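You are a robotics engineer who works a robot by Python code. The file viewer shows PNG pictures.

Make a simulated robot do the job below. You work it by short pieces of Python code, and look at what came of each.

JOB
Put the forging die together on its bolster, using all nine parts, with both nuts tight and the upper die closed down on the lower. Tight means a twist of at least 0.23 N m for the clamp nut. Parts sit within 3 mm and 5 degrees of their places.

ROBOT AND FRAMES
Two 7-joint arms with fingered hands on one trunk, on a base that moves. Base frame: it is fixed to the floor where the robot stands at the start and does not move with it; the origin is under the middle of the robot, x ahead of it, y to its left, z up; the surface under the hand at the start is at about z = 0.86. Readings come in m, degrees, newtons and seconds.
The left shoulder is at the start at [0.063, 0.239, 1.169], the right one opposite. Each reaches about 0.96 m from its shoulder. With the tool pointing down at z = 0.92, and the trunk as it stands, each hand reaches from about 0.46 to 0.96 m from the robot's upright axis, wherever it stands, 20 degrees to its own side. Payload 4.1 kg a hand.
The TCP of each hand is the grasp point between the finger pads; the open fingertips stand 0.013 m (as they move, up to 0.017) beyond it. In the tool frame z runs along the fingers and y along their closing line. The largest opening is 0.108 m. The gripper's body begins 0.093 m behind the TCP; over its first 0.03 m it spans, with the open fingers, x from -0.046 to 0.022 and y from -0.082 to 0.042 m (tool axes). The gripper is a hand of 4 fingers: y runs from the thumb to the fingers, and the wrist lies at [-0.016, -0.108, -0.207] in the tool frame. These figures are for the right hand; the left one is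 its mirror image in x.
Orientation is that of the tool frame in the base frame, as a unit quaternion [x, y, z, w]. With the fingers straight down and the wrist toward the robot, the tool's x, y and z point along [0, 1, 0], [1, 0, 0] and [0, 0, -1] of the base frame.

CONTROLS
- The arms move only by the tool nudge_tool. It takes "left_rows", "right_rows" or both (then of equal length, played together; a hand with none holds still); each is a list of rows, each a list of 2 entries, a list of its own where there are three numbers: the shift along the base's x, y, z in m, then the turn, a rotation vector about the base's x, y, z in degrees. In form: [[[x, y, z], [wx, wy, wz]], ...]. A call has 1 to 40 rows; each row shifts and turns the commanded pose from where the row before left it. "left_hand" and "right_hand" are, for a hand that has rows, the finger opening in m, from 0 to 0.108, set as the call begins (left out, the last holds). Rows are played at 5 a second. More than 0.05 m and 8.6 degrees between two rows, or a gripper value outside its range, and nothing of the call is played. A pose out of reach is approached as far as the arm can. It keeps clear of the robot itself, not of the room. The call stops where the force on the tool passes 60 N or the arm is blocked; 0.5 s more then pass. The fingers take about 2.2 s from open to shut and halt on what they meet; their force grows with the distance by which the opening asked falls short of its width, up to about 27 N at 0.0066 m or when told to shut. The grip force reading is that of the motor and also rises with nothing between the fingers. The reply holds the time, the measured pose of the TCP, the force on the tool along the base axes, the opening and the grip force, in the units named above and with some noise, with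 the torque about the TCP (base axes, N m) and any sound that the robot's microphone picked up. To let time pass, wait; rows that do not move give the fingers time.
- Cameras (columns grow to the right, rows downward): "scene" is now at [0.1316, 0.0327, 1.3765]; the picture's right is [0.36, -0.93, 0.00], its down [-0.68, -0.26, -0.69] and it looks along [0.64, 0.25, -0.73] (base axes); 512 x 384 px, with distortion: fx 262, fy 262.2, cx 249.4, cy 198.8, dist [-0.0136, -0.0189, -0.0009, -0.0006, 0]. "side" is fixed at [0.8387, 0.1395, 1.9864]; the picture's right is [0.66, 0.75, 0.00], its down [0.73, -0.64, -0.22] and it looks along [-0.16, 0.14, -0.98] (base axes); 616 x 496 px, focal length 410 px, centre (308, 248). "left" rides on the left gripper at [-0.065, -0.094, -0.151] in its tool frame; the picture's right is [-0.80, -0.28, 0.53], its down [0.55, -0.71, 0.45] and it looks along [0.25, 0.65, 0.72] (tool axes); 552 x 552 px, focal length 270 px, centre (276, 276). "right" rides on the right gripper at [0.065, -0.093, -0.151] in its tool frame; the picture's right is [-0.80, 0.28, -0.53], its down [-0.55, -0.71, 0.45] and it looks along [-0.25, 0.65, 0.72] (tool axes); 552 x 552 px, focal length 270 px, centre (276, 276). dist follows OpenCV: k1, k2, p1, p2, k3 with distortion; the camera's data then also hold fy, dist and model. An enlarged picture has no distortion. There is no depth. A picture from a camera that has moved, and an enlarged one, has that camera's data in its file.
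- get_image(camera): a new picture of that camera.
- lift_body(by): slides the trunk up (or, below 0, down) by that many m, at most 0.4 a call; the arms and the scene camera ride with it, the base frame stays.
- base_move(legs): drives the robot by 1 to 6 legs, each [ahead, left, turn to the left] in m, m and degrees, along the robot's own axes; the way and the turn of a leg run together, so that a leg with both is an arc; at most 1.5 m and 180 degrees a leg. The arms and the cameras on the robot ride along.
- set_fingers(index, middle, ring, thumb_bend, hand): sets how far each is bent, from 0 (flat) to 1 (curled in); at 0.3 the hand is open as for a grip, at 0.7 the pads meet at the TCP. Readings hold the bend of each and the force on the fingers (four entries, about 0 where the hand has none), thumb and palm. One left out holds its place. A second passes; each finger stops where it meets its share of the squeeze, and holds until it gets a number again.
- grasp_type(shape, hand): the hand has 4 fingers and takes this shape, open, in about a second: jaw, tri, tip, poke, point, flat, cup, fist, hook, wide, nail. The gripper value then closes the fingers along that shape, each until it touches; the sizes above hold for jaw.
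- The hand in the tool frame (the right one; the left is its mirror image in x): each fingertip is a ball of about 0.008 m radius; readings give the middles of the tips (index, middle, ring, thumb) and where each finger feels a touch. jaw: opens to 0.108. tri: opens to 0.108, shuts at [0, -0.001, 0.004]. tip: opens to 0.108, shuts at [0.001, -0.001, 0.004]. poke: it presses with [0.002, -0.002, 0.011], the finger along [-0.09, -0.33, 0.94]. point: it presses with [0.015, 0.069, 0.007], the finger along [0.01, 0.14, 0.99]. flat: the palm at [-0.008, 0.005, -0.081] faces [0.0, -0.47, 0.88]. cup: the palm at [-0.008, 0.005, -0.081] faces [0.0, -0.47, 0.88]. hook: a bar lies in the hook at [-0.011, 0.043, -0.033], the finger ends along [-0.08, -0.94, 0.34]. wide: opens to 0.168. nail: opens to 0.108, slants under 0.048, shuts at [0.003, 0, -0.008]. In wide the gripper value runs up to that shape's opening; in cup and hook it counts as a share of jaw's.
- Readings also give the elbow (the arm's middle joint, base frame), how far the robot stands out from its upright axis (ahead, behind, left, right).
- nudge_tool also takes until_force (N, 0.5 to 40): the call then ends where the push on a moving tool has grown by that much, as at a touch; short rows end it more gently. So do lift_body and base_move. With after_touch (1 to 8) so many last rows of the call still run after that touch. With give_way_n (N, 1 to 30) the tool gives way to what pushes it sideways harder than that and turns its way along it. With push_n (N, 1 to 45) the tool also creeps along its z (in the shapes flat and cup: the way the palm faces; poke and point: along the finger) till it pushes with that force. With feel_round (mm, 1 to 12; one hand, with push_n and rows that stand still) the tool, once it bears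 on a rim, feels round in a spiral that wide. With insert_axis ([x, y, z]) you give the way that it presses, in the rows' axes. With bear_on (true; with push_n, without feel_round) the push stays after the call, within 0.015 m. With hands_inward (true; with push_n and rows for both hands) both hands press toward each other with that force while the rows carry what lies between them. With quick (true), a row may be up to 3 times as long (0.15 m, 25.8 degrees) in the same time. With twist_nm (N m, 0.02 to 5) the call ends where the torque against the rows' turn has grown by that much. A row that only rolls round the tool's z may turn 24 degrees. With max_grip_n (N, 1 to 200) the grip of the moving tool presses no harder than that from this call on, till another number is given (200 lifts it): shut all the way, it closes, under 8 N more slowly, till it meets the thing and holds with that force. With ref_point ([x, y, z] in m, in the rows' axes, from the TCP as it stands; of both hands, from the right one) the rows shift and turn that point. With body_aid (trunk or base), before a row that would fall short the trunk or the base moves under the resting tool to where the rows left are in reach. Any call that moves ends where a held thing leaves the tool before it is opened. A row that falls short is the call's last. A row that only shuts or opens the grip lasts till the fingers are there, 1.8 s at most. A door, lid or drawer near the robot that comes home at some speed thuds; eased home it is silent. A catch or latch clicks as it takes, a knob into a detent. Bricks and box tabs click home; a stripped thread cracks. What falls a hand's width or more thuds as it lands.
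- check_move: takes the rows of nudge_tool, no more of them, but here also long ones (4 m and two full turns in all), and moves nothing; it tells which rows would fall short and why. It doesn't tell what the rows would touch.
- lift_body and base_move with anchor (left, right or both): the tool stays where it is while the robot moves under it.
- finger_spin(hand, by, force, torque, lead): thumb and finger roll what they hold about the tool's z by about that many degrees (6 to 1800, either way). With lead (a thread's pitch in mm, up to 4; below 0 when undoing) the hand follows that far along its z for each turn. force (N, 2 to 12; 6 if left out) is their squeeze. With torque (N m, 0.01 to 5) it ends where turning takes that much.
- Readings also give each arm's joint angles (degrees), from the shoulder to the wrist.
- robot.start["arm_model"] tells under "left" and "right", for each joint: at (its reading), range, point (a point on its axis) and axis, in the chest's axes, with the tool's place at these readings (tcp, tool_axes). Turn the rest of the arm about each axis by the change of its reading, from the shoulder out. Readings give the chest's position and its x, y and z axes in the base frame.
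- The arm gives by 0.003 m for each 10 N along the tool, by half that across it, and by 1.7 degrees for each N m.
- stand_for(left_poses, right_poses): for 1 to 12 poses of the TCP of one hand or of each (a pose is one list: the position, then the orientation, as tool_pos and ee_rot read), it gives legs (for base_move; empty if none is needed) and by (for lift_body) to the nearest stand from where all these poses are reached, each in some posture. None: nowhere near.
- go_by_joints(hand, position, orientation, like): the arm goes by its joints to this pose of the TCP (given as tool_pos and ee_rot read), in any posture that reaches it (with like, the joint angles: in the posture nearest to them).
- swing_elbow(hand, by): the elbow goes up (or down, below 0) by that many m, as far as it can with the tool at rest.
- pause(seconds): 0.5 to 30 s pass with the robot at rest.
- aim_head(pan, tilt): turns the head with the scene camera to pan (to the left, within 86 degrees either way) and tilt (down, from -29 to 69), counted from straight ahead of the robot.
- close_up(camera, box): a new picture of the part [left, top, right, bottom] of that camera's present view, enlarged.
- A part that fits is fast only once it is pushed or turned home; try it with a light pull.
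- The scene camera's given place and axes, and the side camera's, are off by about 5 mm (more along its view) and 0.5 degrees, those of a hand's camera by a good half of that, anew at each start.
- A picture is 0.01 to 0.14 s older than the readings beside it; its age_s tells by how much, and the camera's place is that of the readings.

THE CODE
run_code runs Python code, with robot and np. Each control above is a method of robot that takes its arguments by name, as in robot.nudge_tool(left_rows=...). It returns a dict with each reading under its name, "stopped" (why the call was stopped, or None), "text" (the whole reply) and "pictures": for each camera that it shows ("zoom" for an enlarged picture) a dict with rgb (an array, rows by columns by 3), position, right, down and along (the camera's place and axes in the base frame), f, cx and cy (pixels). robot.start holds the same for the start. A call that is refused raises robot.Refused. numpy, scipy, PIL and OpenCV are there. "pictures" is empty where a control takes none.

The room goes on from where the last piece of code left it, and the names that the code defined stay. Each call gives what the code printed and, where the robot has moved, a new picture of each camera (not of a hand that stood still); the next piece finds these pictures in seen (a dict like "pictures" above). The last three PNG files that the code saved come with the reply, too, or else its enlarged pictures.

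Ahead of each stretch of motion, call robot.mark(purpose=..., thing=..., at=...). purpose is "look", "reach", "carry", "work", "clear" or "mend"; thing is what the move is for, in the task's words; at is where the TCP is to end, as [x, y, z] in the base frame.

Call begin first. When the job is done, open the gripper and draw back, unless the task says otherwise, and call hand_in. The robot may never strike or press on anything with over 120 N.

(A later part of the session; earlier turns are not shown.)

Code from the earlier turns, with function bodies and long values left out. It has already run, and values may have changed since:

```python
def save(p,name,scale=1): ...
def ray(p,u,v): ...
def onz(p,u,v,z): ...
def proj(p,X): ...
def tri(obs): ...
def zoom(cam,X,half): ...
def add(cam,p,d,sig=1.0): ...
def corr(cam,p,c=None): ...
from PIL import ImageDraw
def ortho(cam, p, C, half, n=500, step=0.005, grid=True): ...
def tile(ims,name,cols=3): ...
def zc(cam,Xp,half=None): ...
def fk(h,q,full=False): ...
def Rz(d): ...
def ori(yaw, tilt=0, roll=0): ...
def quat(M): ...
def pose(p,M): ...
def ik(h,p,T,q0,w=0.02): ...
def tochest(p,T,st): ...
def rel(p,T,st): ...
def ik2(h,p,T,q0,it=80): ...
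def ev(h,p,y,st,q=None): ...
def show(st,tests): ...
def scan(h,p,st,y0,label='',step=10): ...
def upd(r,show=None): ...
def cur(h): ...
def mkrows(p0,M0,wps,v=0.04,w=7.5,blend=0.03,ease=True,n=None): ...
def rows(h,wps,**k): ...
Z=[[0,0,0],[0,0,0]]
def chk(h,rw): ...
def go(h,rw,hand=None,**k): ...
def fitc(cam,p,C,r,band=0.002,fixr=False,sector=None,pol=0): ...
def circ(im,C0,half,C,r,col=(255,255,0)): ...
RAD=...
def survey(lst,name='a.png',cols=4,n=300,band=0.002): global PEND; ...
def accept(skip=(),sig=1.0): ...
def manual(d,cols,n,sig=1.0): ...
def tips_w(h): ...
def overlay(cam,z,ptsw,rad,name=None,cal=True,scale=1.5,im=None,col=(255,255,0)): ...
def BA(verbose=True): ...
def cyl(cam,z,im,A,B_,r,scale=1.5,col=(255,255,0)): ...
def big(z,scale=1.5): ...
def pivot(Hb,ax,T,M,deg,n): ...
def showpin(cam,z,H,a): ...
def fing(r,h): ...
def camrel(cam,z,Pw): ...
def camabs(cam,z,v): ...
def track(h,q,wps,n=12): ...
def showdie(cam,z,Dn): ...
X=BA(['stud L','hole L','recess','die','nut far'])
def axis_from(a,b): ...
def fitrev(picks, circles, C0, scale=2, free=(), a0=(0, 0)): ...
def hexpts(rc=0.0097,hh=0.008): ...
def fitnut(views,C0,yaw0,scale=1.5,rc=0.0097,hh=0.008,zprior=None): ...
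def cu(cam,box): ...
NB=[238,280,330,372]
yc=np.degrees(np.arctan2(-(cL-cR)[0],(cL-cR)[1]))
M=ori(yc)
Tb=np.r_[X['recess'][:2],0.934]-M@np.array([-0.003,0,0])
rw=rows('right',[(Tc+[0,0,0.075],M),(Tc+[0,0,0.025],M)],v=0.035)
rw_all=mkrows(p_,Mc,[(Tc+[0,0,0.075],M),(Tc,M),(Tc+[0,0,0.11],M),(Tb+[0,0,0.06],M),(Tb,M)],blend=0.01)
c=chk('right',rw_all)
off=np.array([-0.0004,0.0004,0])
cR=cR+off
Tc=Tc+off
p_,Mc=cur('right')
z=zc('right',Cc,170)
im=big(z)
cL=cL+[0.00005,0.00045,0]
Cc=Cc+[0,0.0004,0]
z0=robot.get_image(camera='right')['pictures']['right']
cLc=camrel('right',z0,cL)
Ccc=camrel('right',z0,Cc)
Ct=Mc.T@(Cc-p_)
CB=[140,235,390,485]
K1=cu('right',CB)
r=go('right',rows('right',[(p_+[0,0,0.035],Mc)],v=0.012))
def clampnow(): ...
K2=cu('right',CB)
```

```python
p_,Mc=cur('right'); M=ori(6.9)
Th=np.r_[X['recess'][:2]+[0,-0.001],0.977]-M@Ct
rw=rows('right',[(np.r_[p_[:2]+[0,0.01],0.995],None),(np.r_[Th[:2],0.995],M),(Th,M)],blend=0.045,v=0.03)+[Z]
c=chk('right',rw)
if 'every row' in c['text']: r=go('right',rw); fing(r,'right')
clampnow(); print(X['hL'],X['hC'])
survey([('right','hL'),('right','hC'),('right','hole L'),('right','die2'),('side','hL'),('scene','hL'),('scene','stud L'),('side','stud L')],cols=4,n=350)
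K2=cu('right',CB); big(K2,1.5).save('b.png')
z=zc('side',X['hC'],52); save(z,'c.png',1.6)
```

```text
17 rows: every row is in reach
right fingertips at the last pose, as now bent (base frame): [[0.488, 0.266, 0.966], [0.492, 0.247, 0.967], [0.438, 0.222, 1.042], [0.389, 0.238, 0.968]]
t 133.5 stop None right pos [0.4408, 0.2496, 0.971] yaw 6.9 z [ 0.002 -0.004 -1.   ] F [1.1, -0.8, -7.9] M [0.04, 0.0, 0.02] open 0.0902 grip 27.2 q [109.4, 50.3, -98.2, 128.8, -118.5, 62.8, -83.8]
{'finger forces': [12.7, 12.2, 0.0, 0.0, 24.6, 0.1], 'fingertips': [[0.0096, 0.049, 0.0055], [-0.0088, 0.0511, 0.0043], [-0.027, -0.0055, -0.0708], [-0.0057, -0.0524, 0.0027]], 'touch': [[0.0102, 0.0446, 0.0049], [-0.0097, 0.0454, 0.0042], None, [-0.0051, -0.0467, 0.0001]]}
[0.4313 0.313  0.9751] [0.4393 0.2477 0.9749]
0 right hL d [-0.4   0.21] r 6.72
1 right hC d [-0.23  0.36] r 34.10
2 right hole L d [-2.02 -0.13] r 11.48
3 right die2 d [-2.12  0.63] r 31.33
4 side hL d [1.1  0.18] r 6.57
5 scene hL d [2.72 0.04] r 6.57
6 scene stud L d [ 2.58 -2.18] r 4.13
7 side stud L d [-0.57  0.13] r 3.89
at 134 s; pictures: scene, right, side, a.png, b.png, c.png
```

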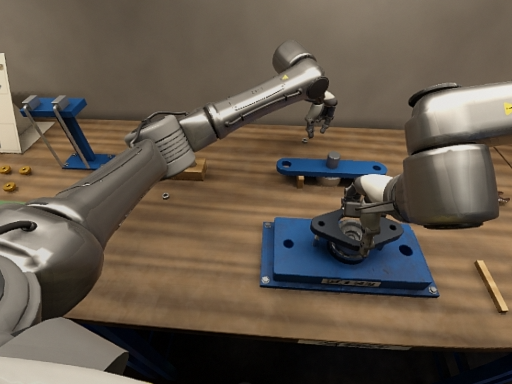

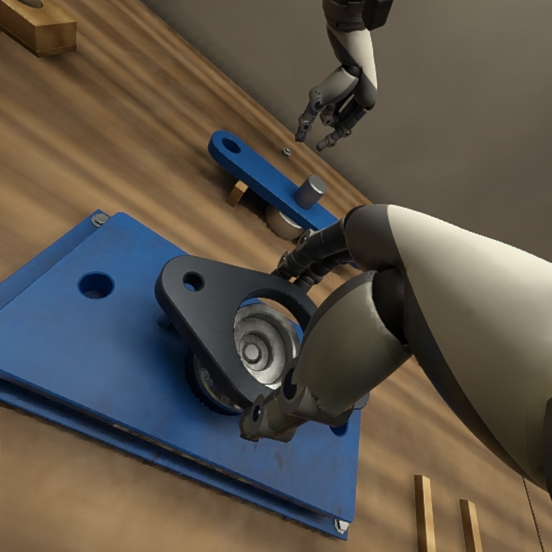

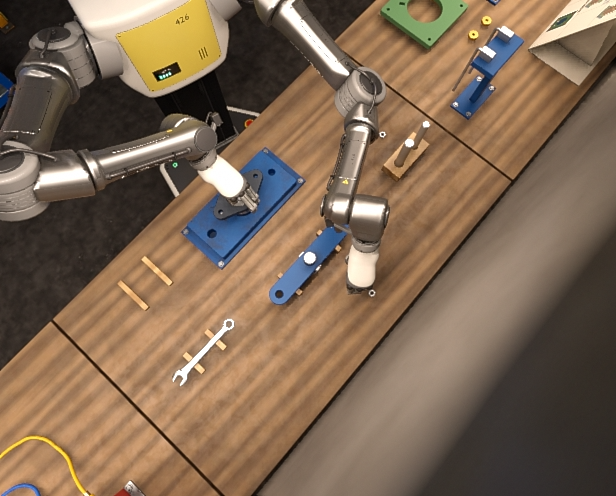

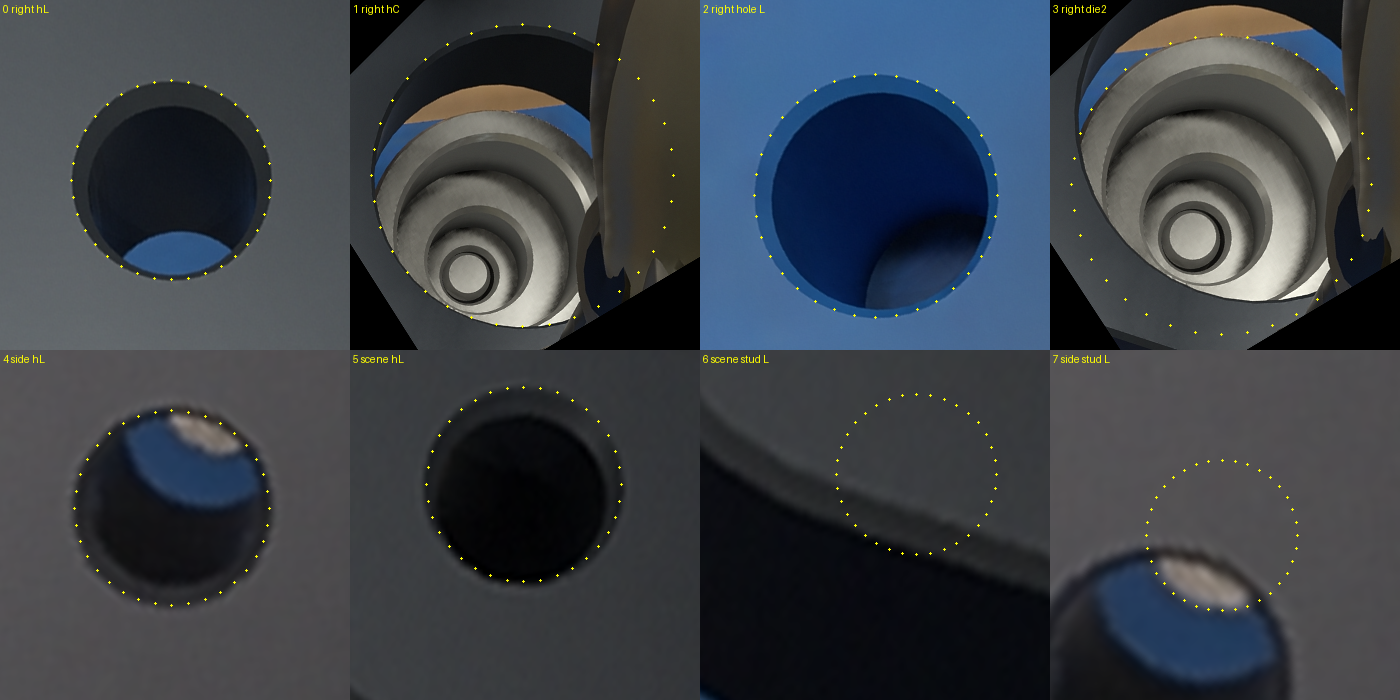

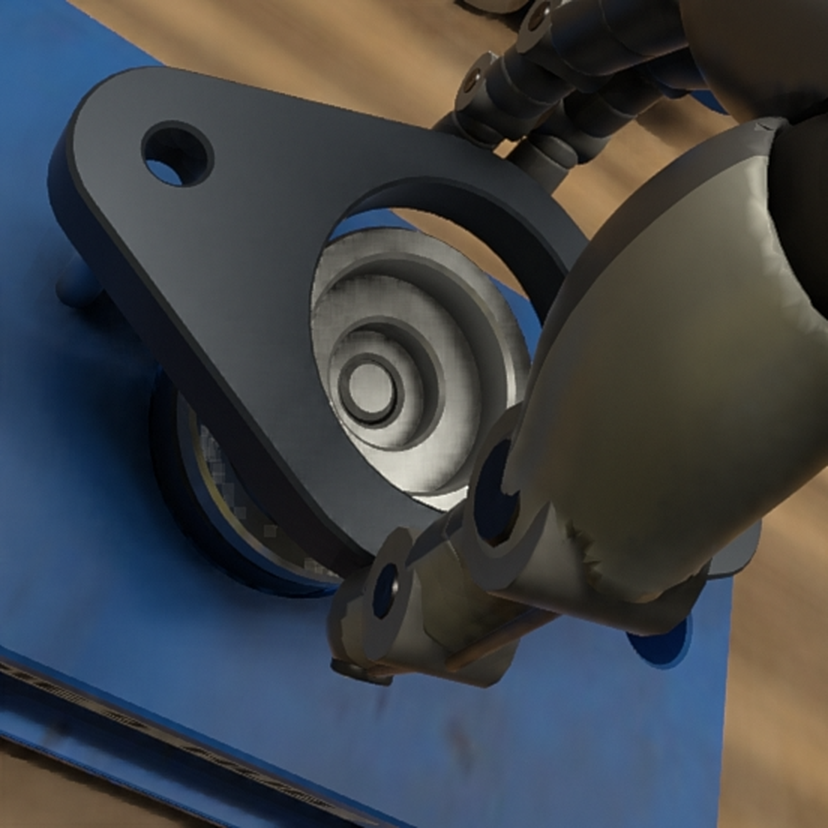

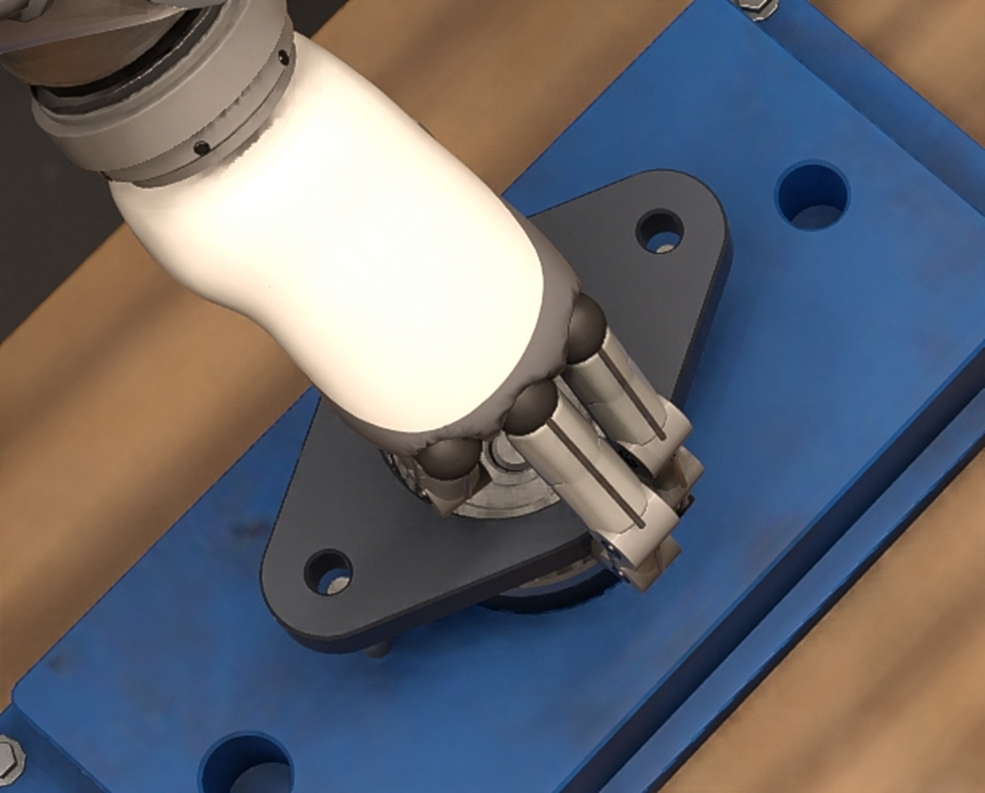

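```python
X['hR']=2*X['hC']-X['hL']; RAD['hR']=.0068
survey([('side','hL'),('side','hR'),('side','hole L'),('side','hole R'),('scene','hR'),('scene','hole L')],cols=3,n=350)
print(X['hL'],X['hR'],X['stud L'],X['stud R'])
```

```text
0 side hL d [1.1  0.19] r 6.57
1 side hR d [ 1.67 -0.17] r 6.51
2 side hole L d [-0.08 -0.01] r 11.33
3 side hole R d [0.14 0.18] r 13.88
4 scene hR d [ 2.53 -0.21] r 6.52
5 scene hole L d [0.75 0.12] r 11.20
[0.4313 0.313  0.9751] [0.4472 0.1824 0.9747] [0.4319 0.3135 0.9533] [0.4476 0.1825 0.9533]
at 134 s; pictures: a.png
```

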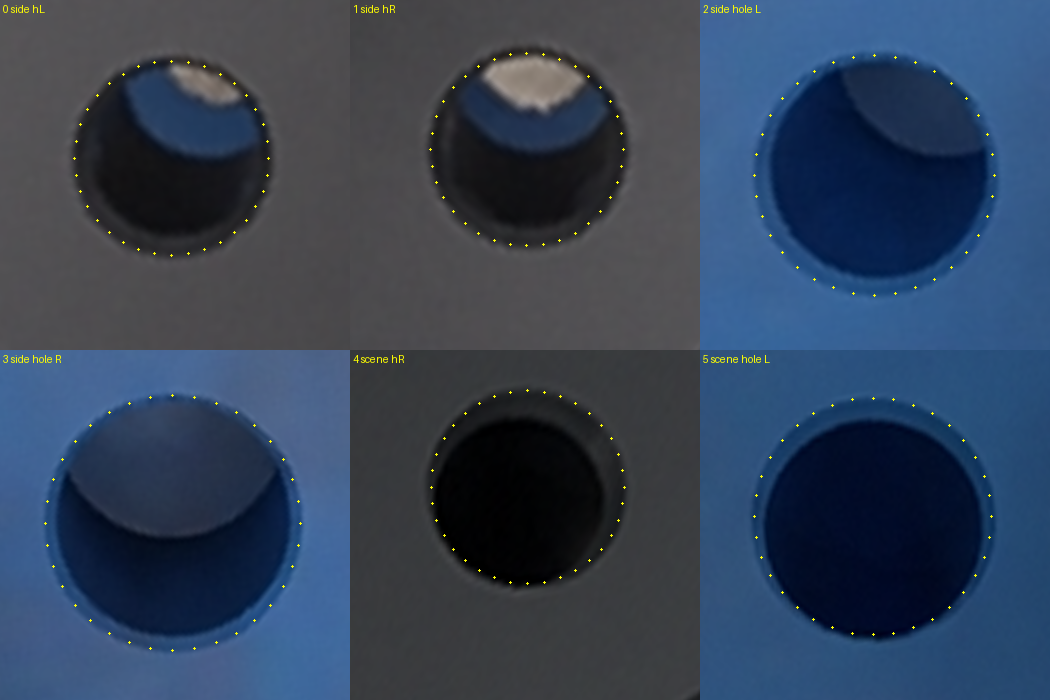

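```python
rw=[[[-0.0012,0.0003,-0.001],[0,0,-0.1]],[[0,0,-0.003],[0,0,0]]]+[[[0,0,-0.005],[0,0,0]]]*7
r=go('right',rw,until_force=9); fing(r,'right')
clampnow(); print(X['hL'],X['hC'])
K2=cu('right',CB); big(K2,1.5).save('b.png')
z=zc('scene',X['hC'],50); save(z,'c.png',2)
```

```text
t 136.1 stop stopped in row 9 (right hand): the force on the tool changed by as much as was asked; the commanded pose now lies on the row's line, as far along as the tool got right pos [0.4396, 0.2502, 0.9377] yaw 7.1 z [ 0.004 -0.004 -1.   ] F [-0.2, 0.4, -5.4] M [0.02, 0.0, -0.02] open 0.0899 grip 26.6 q [105.4, 47.9, -99.1, 129.3, -124.6, 64.2, -80.3]
{'finger forces': [12.9, 12.3, 0.1, 0.0, 25.0, 0.0], 'fingertips': [[0.0096, 0.049, 0.0055], [-0.0088, 0.0511, 0.0043], [-0.027, -0.0055, -0.0708], [-0.0057, -0.0524, 0.0027]], 'touch': [[0.0085, 0.0447, 0.0054], [-0.0085, 0.0456, 0.0043], None, [-0.0049, -0.0471, 0.0001]]}
[0.4302 0.314  0.9427] [0.4382 0.2488 0.9425]
at 136 s; pictures: scene, right, side, b.png, c.png
```

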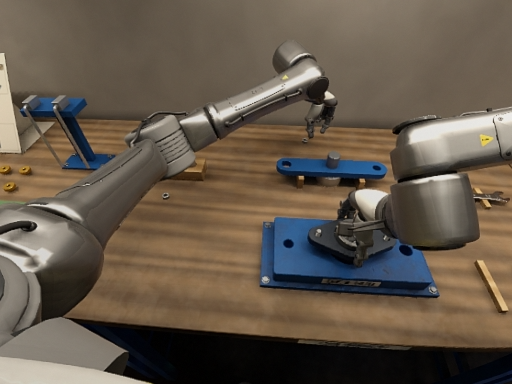

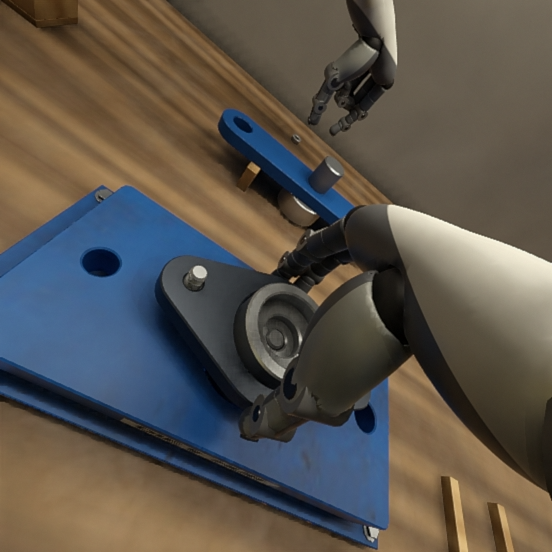

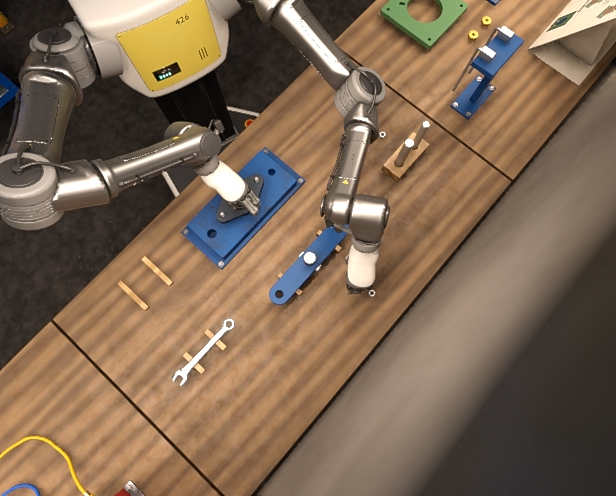

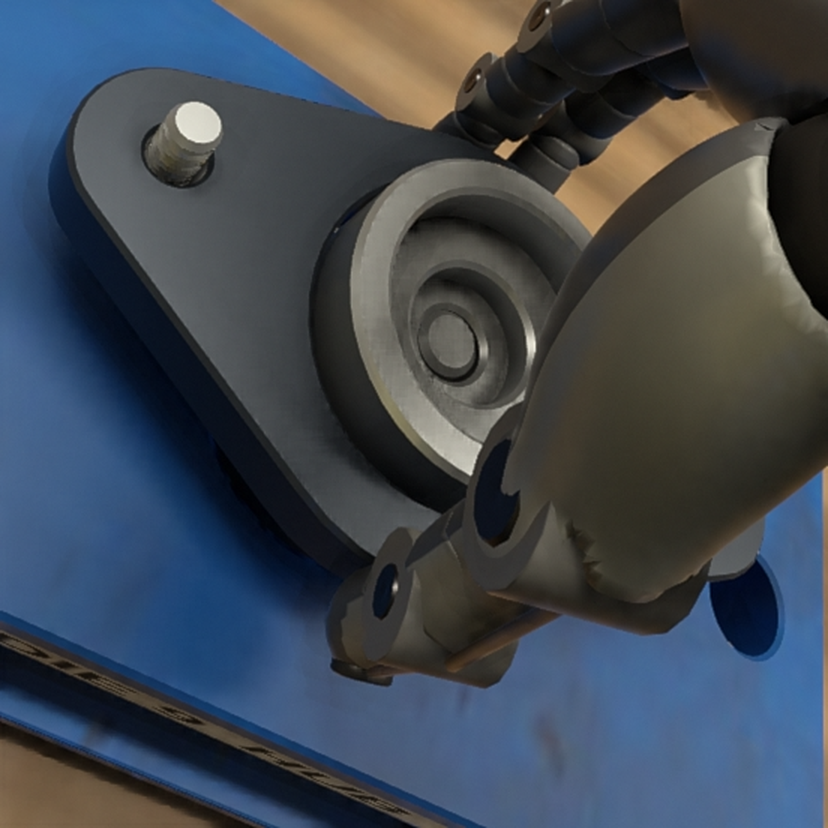

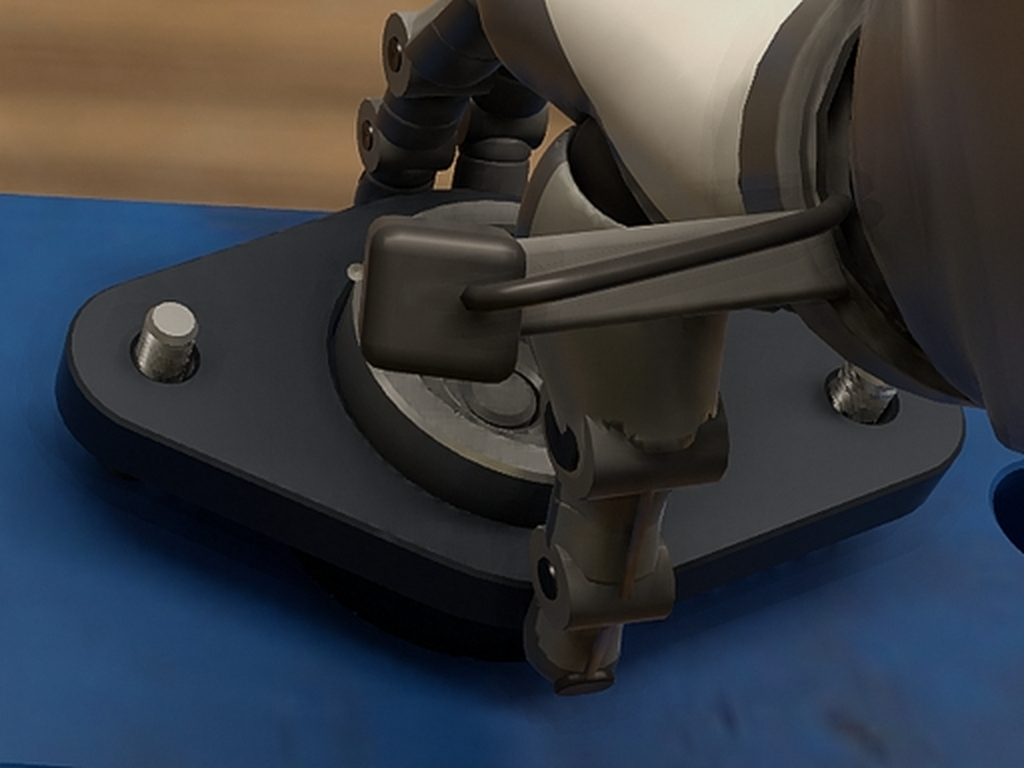

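```python
p_,Mc=cur('right'); pl,Ml=cur('left')
rwR=[Z,Z]+mkrows(p_,Mc,[(p_+[0,0,0.075],Mc),(np.r_[0.47,-0.10,1.03],ori(7))],blend=0.04)
N=np.array([0.8652,0.3525,0.868]); Mn=ori(-26.5); Tn=np.r_[N[:2],0.885]-Mn@np.array([-0.0015,0,0])
rwL=mkrows(pl,Ml,[(Tn+[0,0,0.04],Mn),(Tn,Mn)],n=len(rwR))
c=robot.check_move(left_rows=rwL,right_rows=rwR); print(c['text'])
if 'every row' in c['text']:
    robot.mark(purpose='reach',thing='clamp nut',at=[Tn[0],Tn[1],0.861])
    r=upd(robot.nudge_tool(left_rows=rwL,right_rows=rwR,right_hand=0.108,left_hand=0.06),'left'); upd(r,'right'); print(r['left_elbow'])
    r=upd(robot.grasp_type(shape='nail',hand='left'),'left')
X['n1']=N.copy(); X['cL2']=np.r_[X['stud L'][:2],0.942]; X['cR2']=np.r_[X['stud R'][:2],0.942]; RAD['cL2']=RAD['cR2']=0.0068
survey([('left','n1'),('scene','stud L'),('scene','stud R'),('side','stud L'),('side','stud R'),('scene','cL2'),('scene','cR2'),('side','cL2')],cols=4,n=350)
z=zc('scene',X['die2'],50); save(z,'c.png',2)
```

```text
every row is in reach
left fingertips at the last pose, as now bent (base frame): [[0.884, 0.343, 0.88], [0.865, 0.363, 0.936], [0.869, 0.381, 0.945], [0.845, 0.364, 0.882]]
right fingertips at the last pose, as now bent (base frame): [[0.517, -0.084, 1.024], [0.521, -0.103, 1.025], [0.468, -0.128, 1.1], [0.418, -0.112, 1.026]]
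t 140.2 stop None left pos [0.8654, 0.3528, 0.8848] yaw -26.7 z [-0.001  0.002 -1.   ] F [-0.8, -1.0, -0.7] M [0.0, -0.01, -0.02] open 0.0602 grip 0.1 q [68.2, 23.1, -47.7, 51.9, 49.5, -59.2, 20.5]
t 140.2 stop None right pos [0.468, -0.0993, 1.0286] yaw 6.6 z [-0.     0.006 -1.   ] F [-0.9, -0.9, -0.1] M [0.01, 0.0, 0.02] open 0.1054 grip 0.1 q [101.8, 98.5, -107.9, 107.1, -80.0, 39.5, -170.5]
[0.4721, 0.5834, 1.0711]
t 141.1 stop None left pos [0.8654, 0.3527, 0.8849] yaw -26.7 z [-0.001  0.002 -1.   ] F [0.4, -0.2, -0.7] M [0.01, -0.01, 0.03] open 0.1035 grip 0.1 q [68.3, 23.1, -47.7, 51.9, 49.5, -59.2, 20.5]
0 left n1 d [-1.36  1.12] r 7.48
1 scene stud L d [0.53 0.16] r 4.15
2 scene stud R d [0.86 0.11] r 4.13
3 side stud L d [-0.27  0.  ] r 4.22
4 side stud R d [-0.03  0.08] r 4.23
5 scene cL2 d [-0.24 -0.66] r 6.26
6 scene cR2 d [ 0.37 -0.18] r 6.63
7 side cL2 d [-1.55  0.43] r 6.40
at 141 s; pictures: scene, right, left, side, a.png, c.png
```

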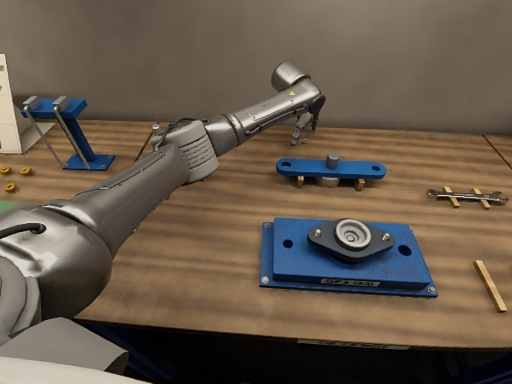

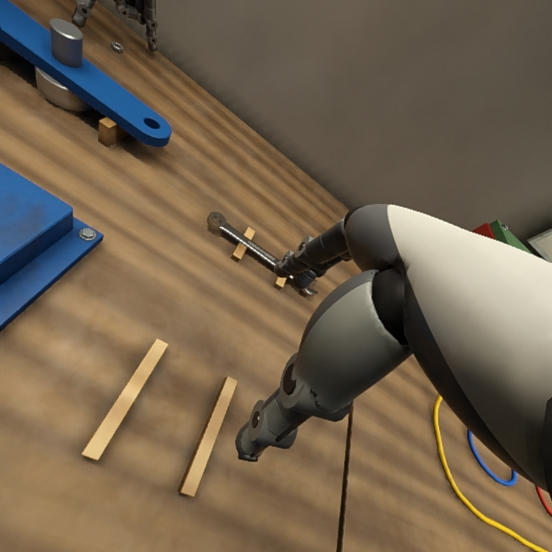

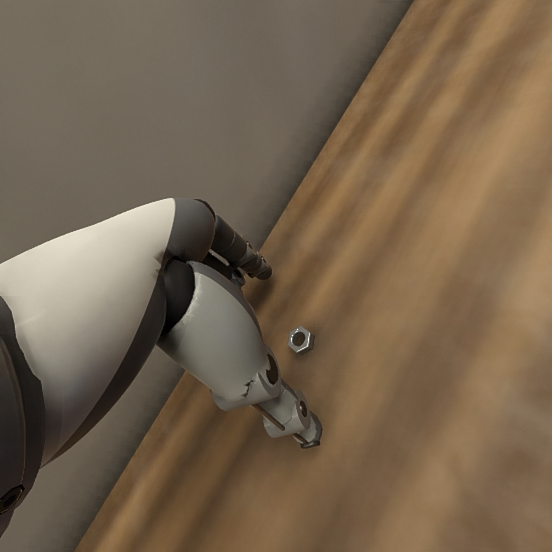

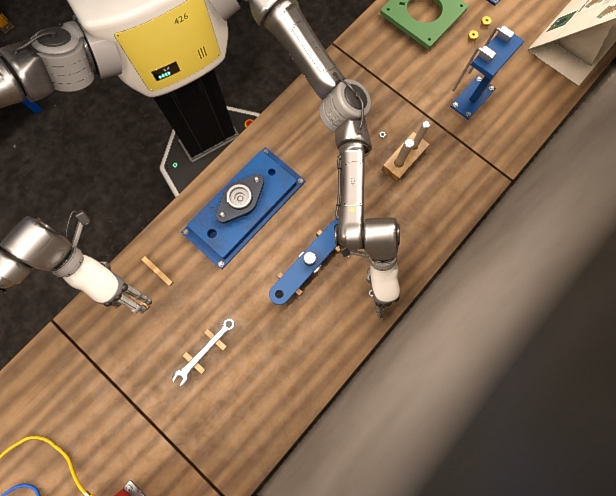

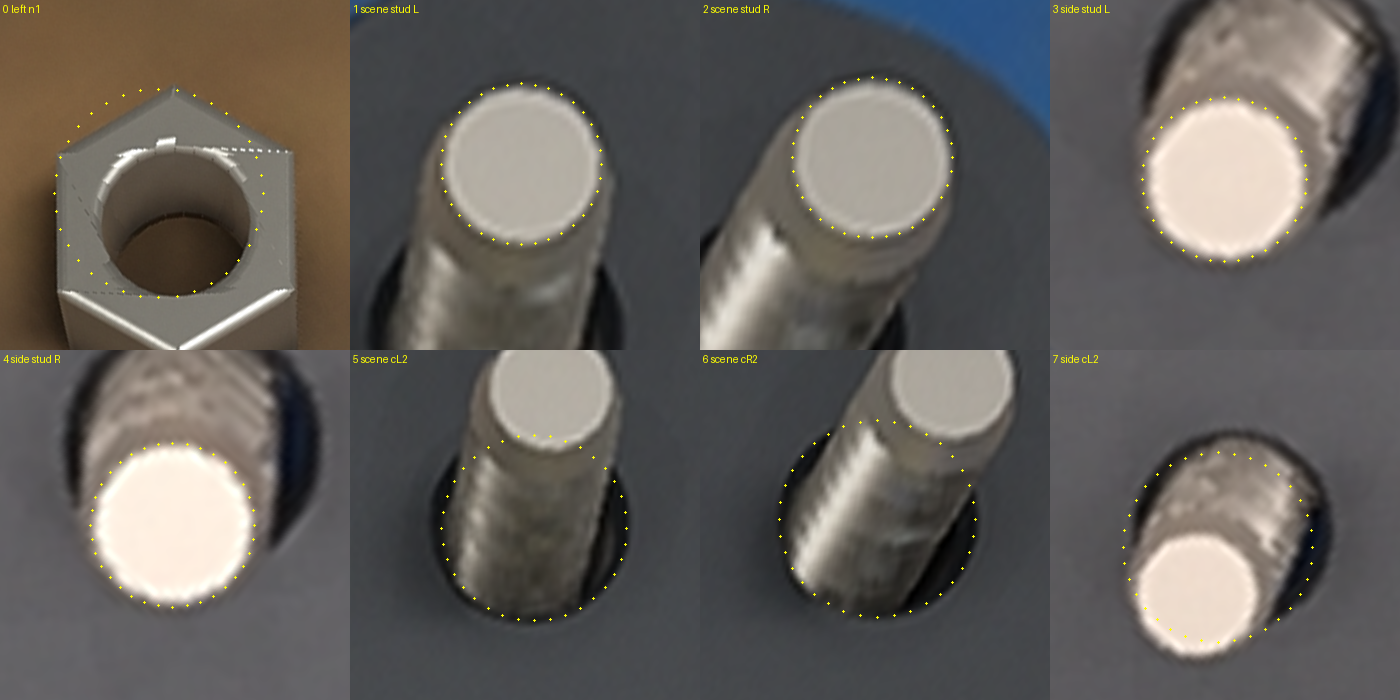

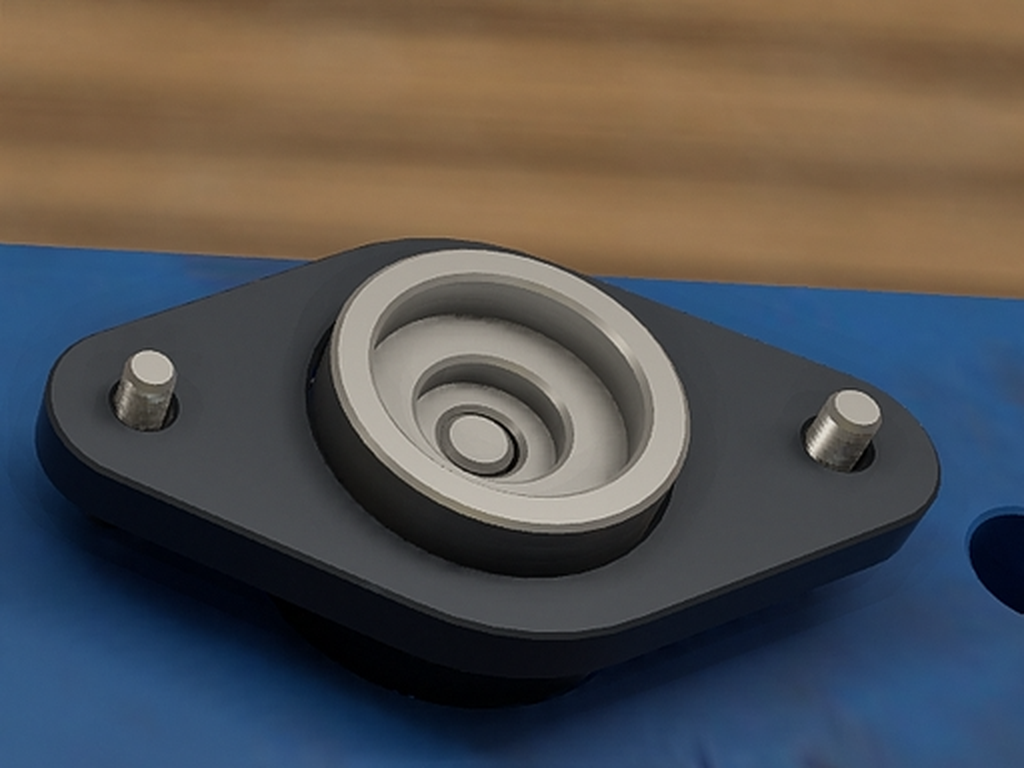

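```python
N=X['n1']+[-0.00333,-0.00007,0]; Mn=ori(-29.3); Tn=np.r_[N[:2],0.866]-Mn@np.array([-0.0012,0,0])
r=go('left',rows('left',[(Tn+[0,0,0.012],Mn),(Tn,Mn)],n=9,ease=False,blend=0.002),hand=0.026); fing(r,'left')
p_,Mc=cur('left'); print(Mc.T@(N-p_))
z=zc('left',N,55); im=overlay('left',z,list(tips_w('left')[[0,3]]),0.007); cyl('left',z,im,N,N-[0,0,1e-4],0.0053); im.save('a.png')
pl,Ml=cur('left'); Ms=ori(-15); Ts=X['stud R']+[0,0,0.012]
rw=mkrows(pl,Ml,[(pl+[-0.01,-0.005,0.115],Ml),(np.r_[0.56,0.2,0.985],Ms),(Ts+[0,0,0.012],Ms),(Ts-[0,0,0.025],Ms)],blend=0.03); chk('left',rw);
```

```text
t 143.4 stop None left pos [0.8627, 0.3536, 0.8652] yaw -29.2 z [-0.001 -0.003 -1.   ] F [-0.2, 0.5, 0.4] M [0.01, -0.02, -0.02] open 0.0275 grip 0.0 q [66.8, 23.0, -47.7, 51.7, 50.5, -57.2, 17.4]
{'finger forces': [0.1, 0.1, 0.1, 0.1, 0.0, 0.1], 'fingertips': [[-0.0012, 0.0213, -0.0071], [0.0085, -0.0035, -0.0503], [0.0265, -0.008, -0.06], [-0.0003, -0.0217, -0.0089]]}
[-0.0014 -0.0002 -0.0028]
17 rows: every row is in reach
left fingertips at the last pose, as now bent (base frame): [[0.467, 0.176, 0.948], [0.445, 0.192, 0.991], [0.446, 0.21, 1.002], [0.426, 0.188, 0.95]]
at 143 s; pictures: scene, left, side, a.png
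```

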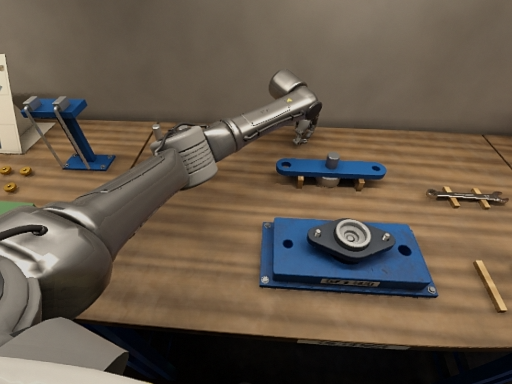

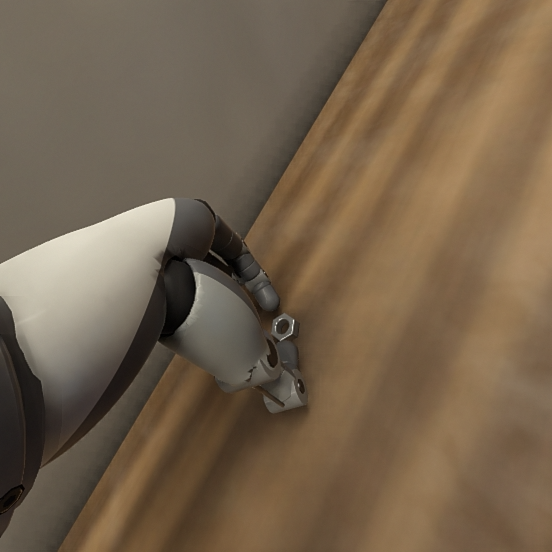

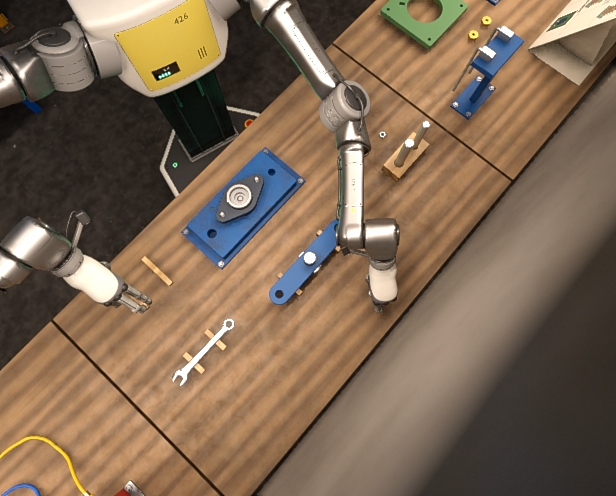

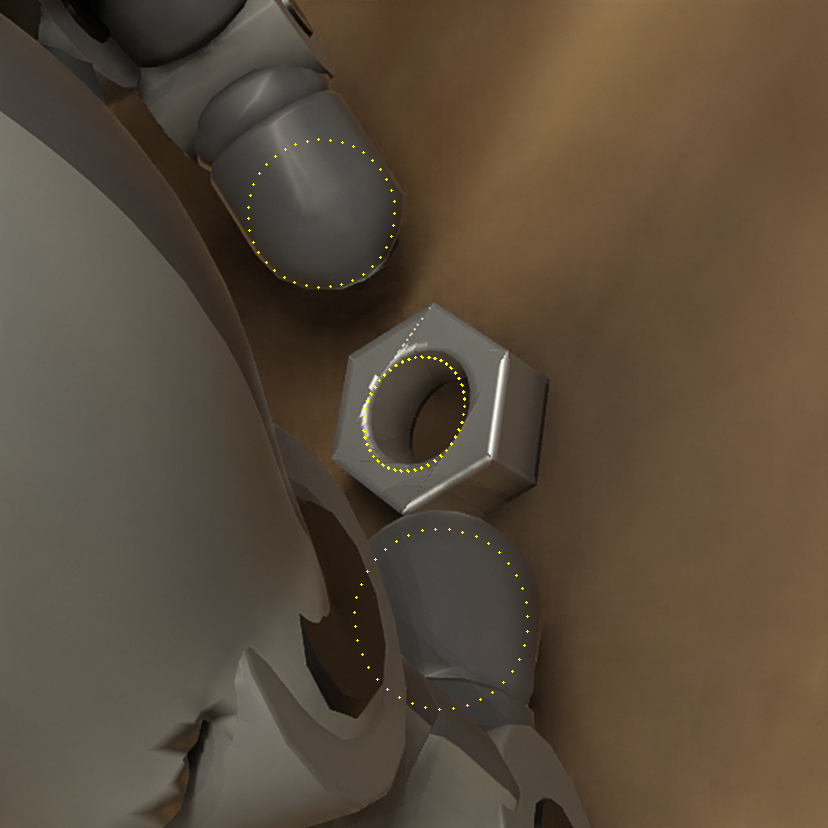

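```python
r=go('left',[[[0,0,-0.003],[0,0,0]],Z,Z],push_n=3); fing(r,'left')
r=go('left',[Z]*6,hand=0.0,max_grip_n=5,push_n=3); fing(r,'left')
K1=cu('left',NB)
robot.mark(purpose='carry',thing='clamp nut',at=[0.4476,0.1825,0.953])
r=go('left',[[[0,0,0.008],[0,0,0]]]*3); fing(r,'left')
K2=cu('left',NB); tile([big(K1,1.5),big(K2,1.5)],'a.png',2)
z=zc('scene',cur('left')[0],43); save(z,'b.png',2)
```

```text
t 144.3 stop None left pos [0.8615, 0.3533, 0.8603] yaw -29.2 z [-0.001 -0.003 -1.   ] F [0.8, -0.3, 1.3] M [-0.04, -0.02, -0.05] open 0.0275 grip 0.0 q [66.4, 22.7, -47.7, 51.2, 50.4, -56.6, 17.2]
{'mean force': [0.02, 0.09, 0.64], 'finger forces': [1.5, 0.2, 0.0, 0.0, 0.1, 0.0], 'fingertips': [[-0.002, 0.0212, -0.0084], [0.0085, -0.0035, -0.0503], [0.027, -0.0066, -0.0603], [-0.0003, -0.0217, -0.0089]], 'touch': [[-0.0051, 0.0181, 0.0009], None, None, None]}
t 146.4 stop None left pos [0.8626, 0.354, 0.8614] yaw -29.0 z [ 0.001 -0.002 -1.   ] F [0.2, -0.4, 2.7] M [-0.02, 0.01, 0.01] open 0.0141 grip 4.9 q [66.6, 22.6, -47.7, 50.8, 50.4, -56.5, 17.1]
{'mean force': [0.58, -0.21, 2.81], 'finger forces': [5.6, 0.0, 0.1, 0.0, 3.7, 0.1], 'fingertips': [[-0.0032, 0.0135, -0.0082], [0.0088, -0.0027, -0.0612], [0.0273, -0.0059, -0.0691], [-0.0008, -0.0144, -0.0093]], 'touch': [[-0.0046, 0.0101, -0.0056], None, None, [-0.0014, -0.0087, -0.0078]]}
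t 147.6 stop None left pos [0.8614, 0.3537, 0.8817] yaw -29.0 z [ 0.001 -0.002 -1.   ] F [0.4, 0.3, -0.2] M [0.0, 0.01, 0.0] open 0.0115 grip 5.2 q [67.4, 23.7, -46.9, 53.2, 50.6, -59.1, 17.8]
{'finger forces': [3.1, 0.1, 0.0, 0.1, 2.8, 0.0], 'fingertips': [[-0.0023, 0.0125, -0.0079], [0.0088, -0.0027, -0.0612], [0.0271, -0.0048, -0.0688], [-0.0008, -0.0127, -0.0092]], 'touch': [[-0.0007, 0.0096, -0.002], None, None, [-0.0002, -0.0079, -0.0017]]}
at 148 s; pictures: scene, left, side, a.png, b.png
```

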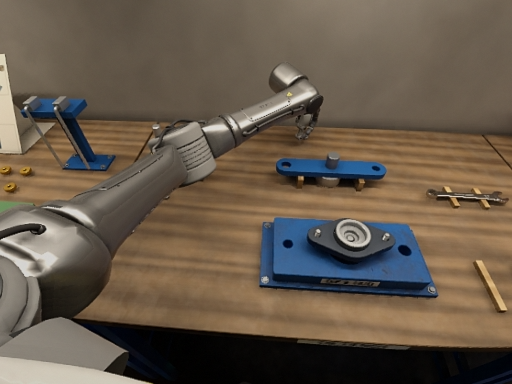

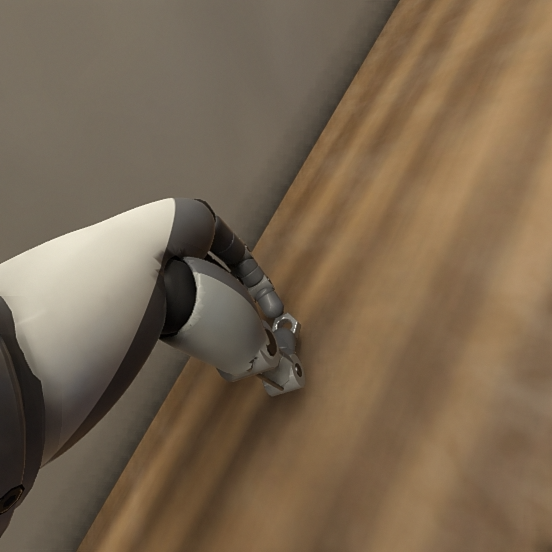

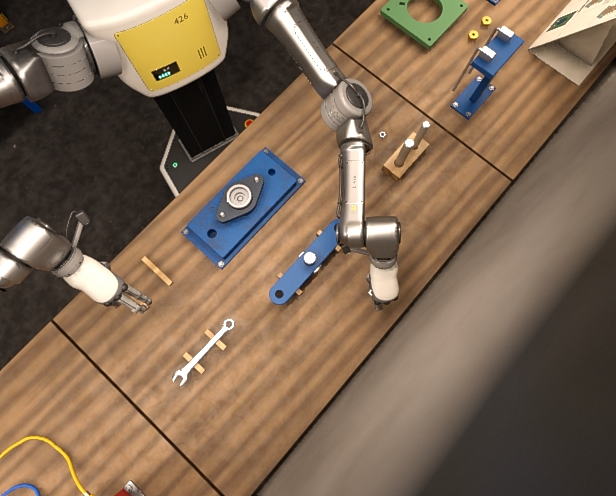

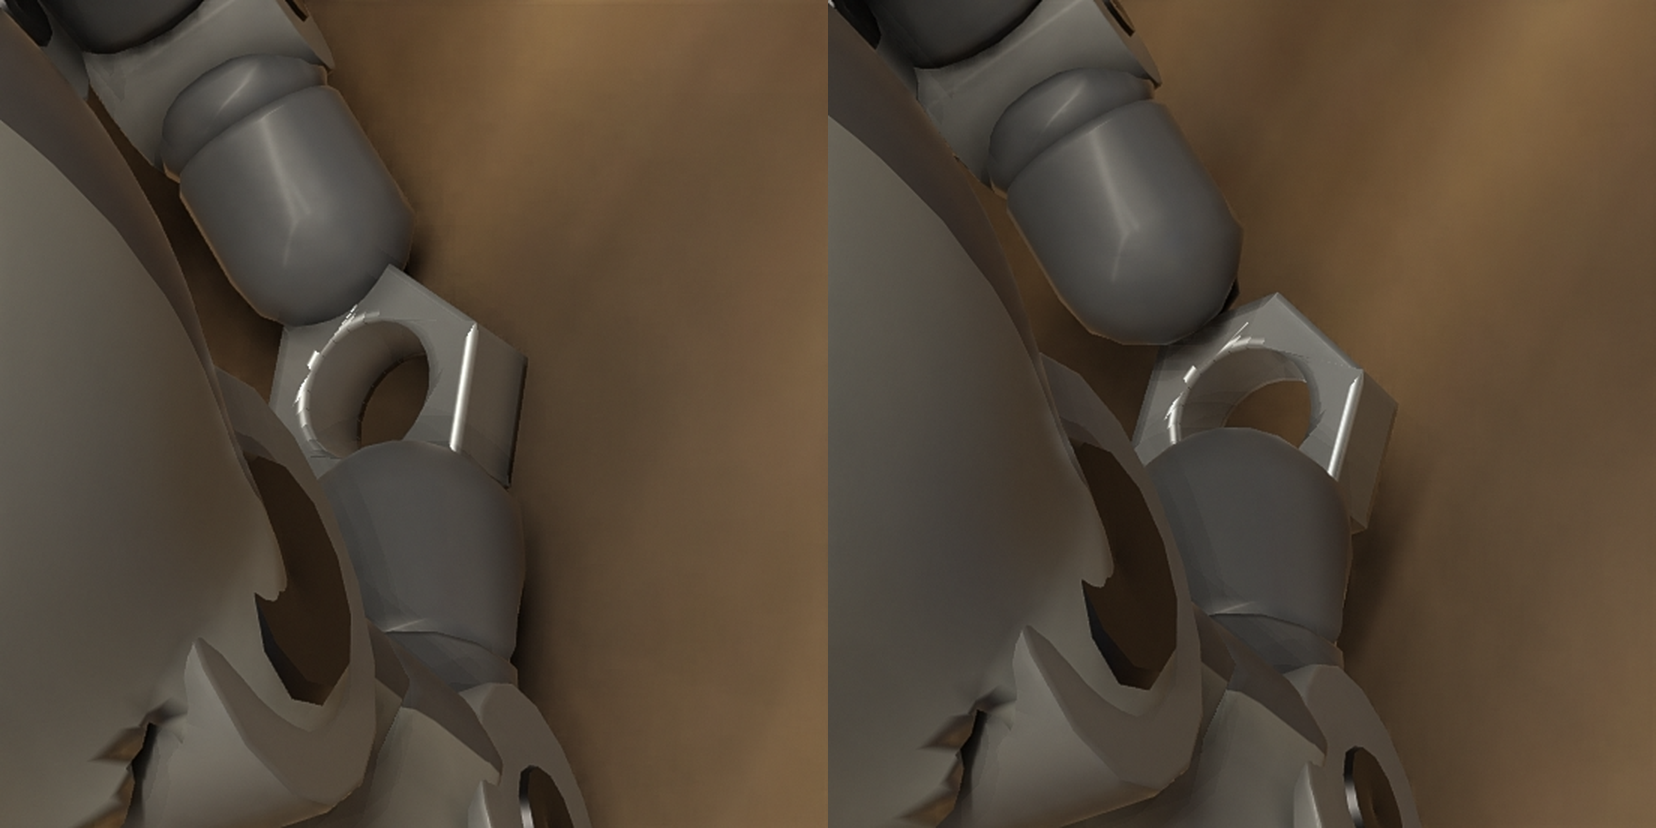

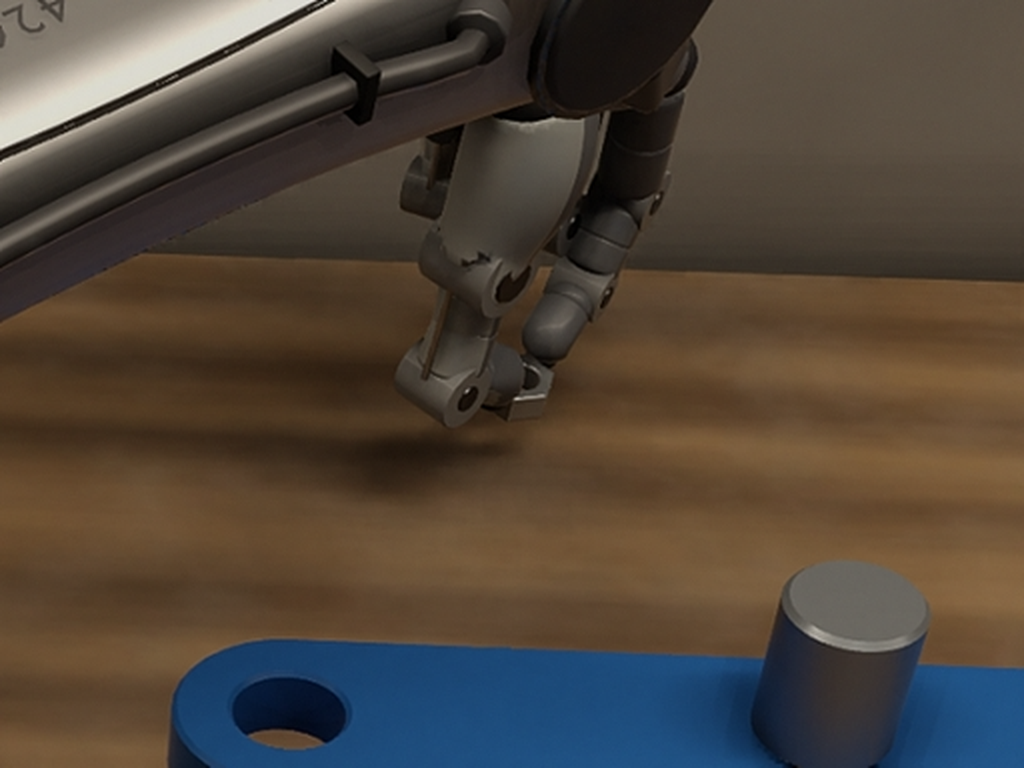

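```python
p_,Mc=cur('left')
Nt,Rn=fitnut([('left',K2,{0:(334,347),5:(449,294),4:(534,372),3:(505,481),14:(569,405),13:(538,530)},1.5)],p_+[0,0,0.003],0,zprior=(p_[2]+0.003,0.002))
print('tool',Mc.T@(Nt-p_),Mc.T@Rn[:,2])
def drawnut(cam,z,im,Nt,Rn,scale,col=(255,255,0)):
    q=corr(cam,z); d=ImageDraw.Draw(im); Tt,Bb=hexpts()
    for P_ in (Tt,Bb):
        u=proj(q,Nt+P_@Rn.T)*scale-.5; d.line([tuple(a) for a in np.vstack([u,u[:1]])],fill=col)
    return im
z=zc('scene',p_,43); a=drawnut('scene',z,big(z,2),Nt,Rn,2).crop((312,200,712,560)).resize((920,828))
b=drawnut('left',K2,big(K2,1.5),Nt,Rn,1.5); tile([b,a],'a.png',2)
z=zc('right',p_,46); drawnut('right',z,big(z,1.5),Nt,Rn,1.5).save('b.png')
```

```text
top [0.8625 0.3518 0.8833] axis [-0.0817 -0.1637  0.9831] tilt 10.5 yaw -3.1 rms mm 0.24
tool [-0.0012  0.0019 -0.0016] [-0.1838  0.0095 -0.9829]
at 148 s; pictures: a.png, b.png
```

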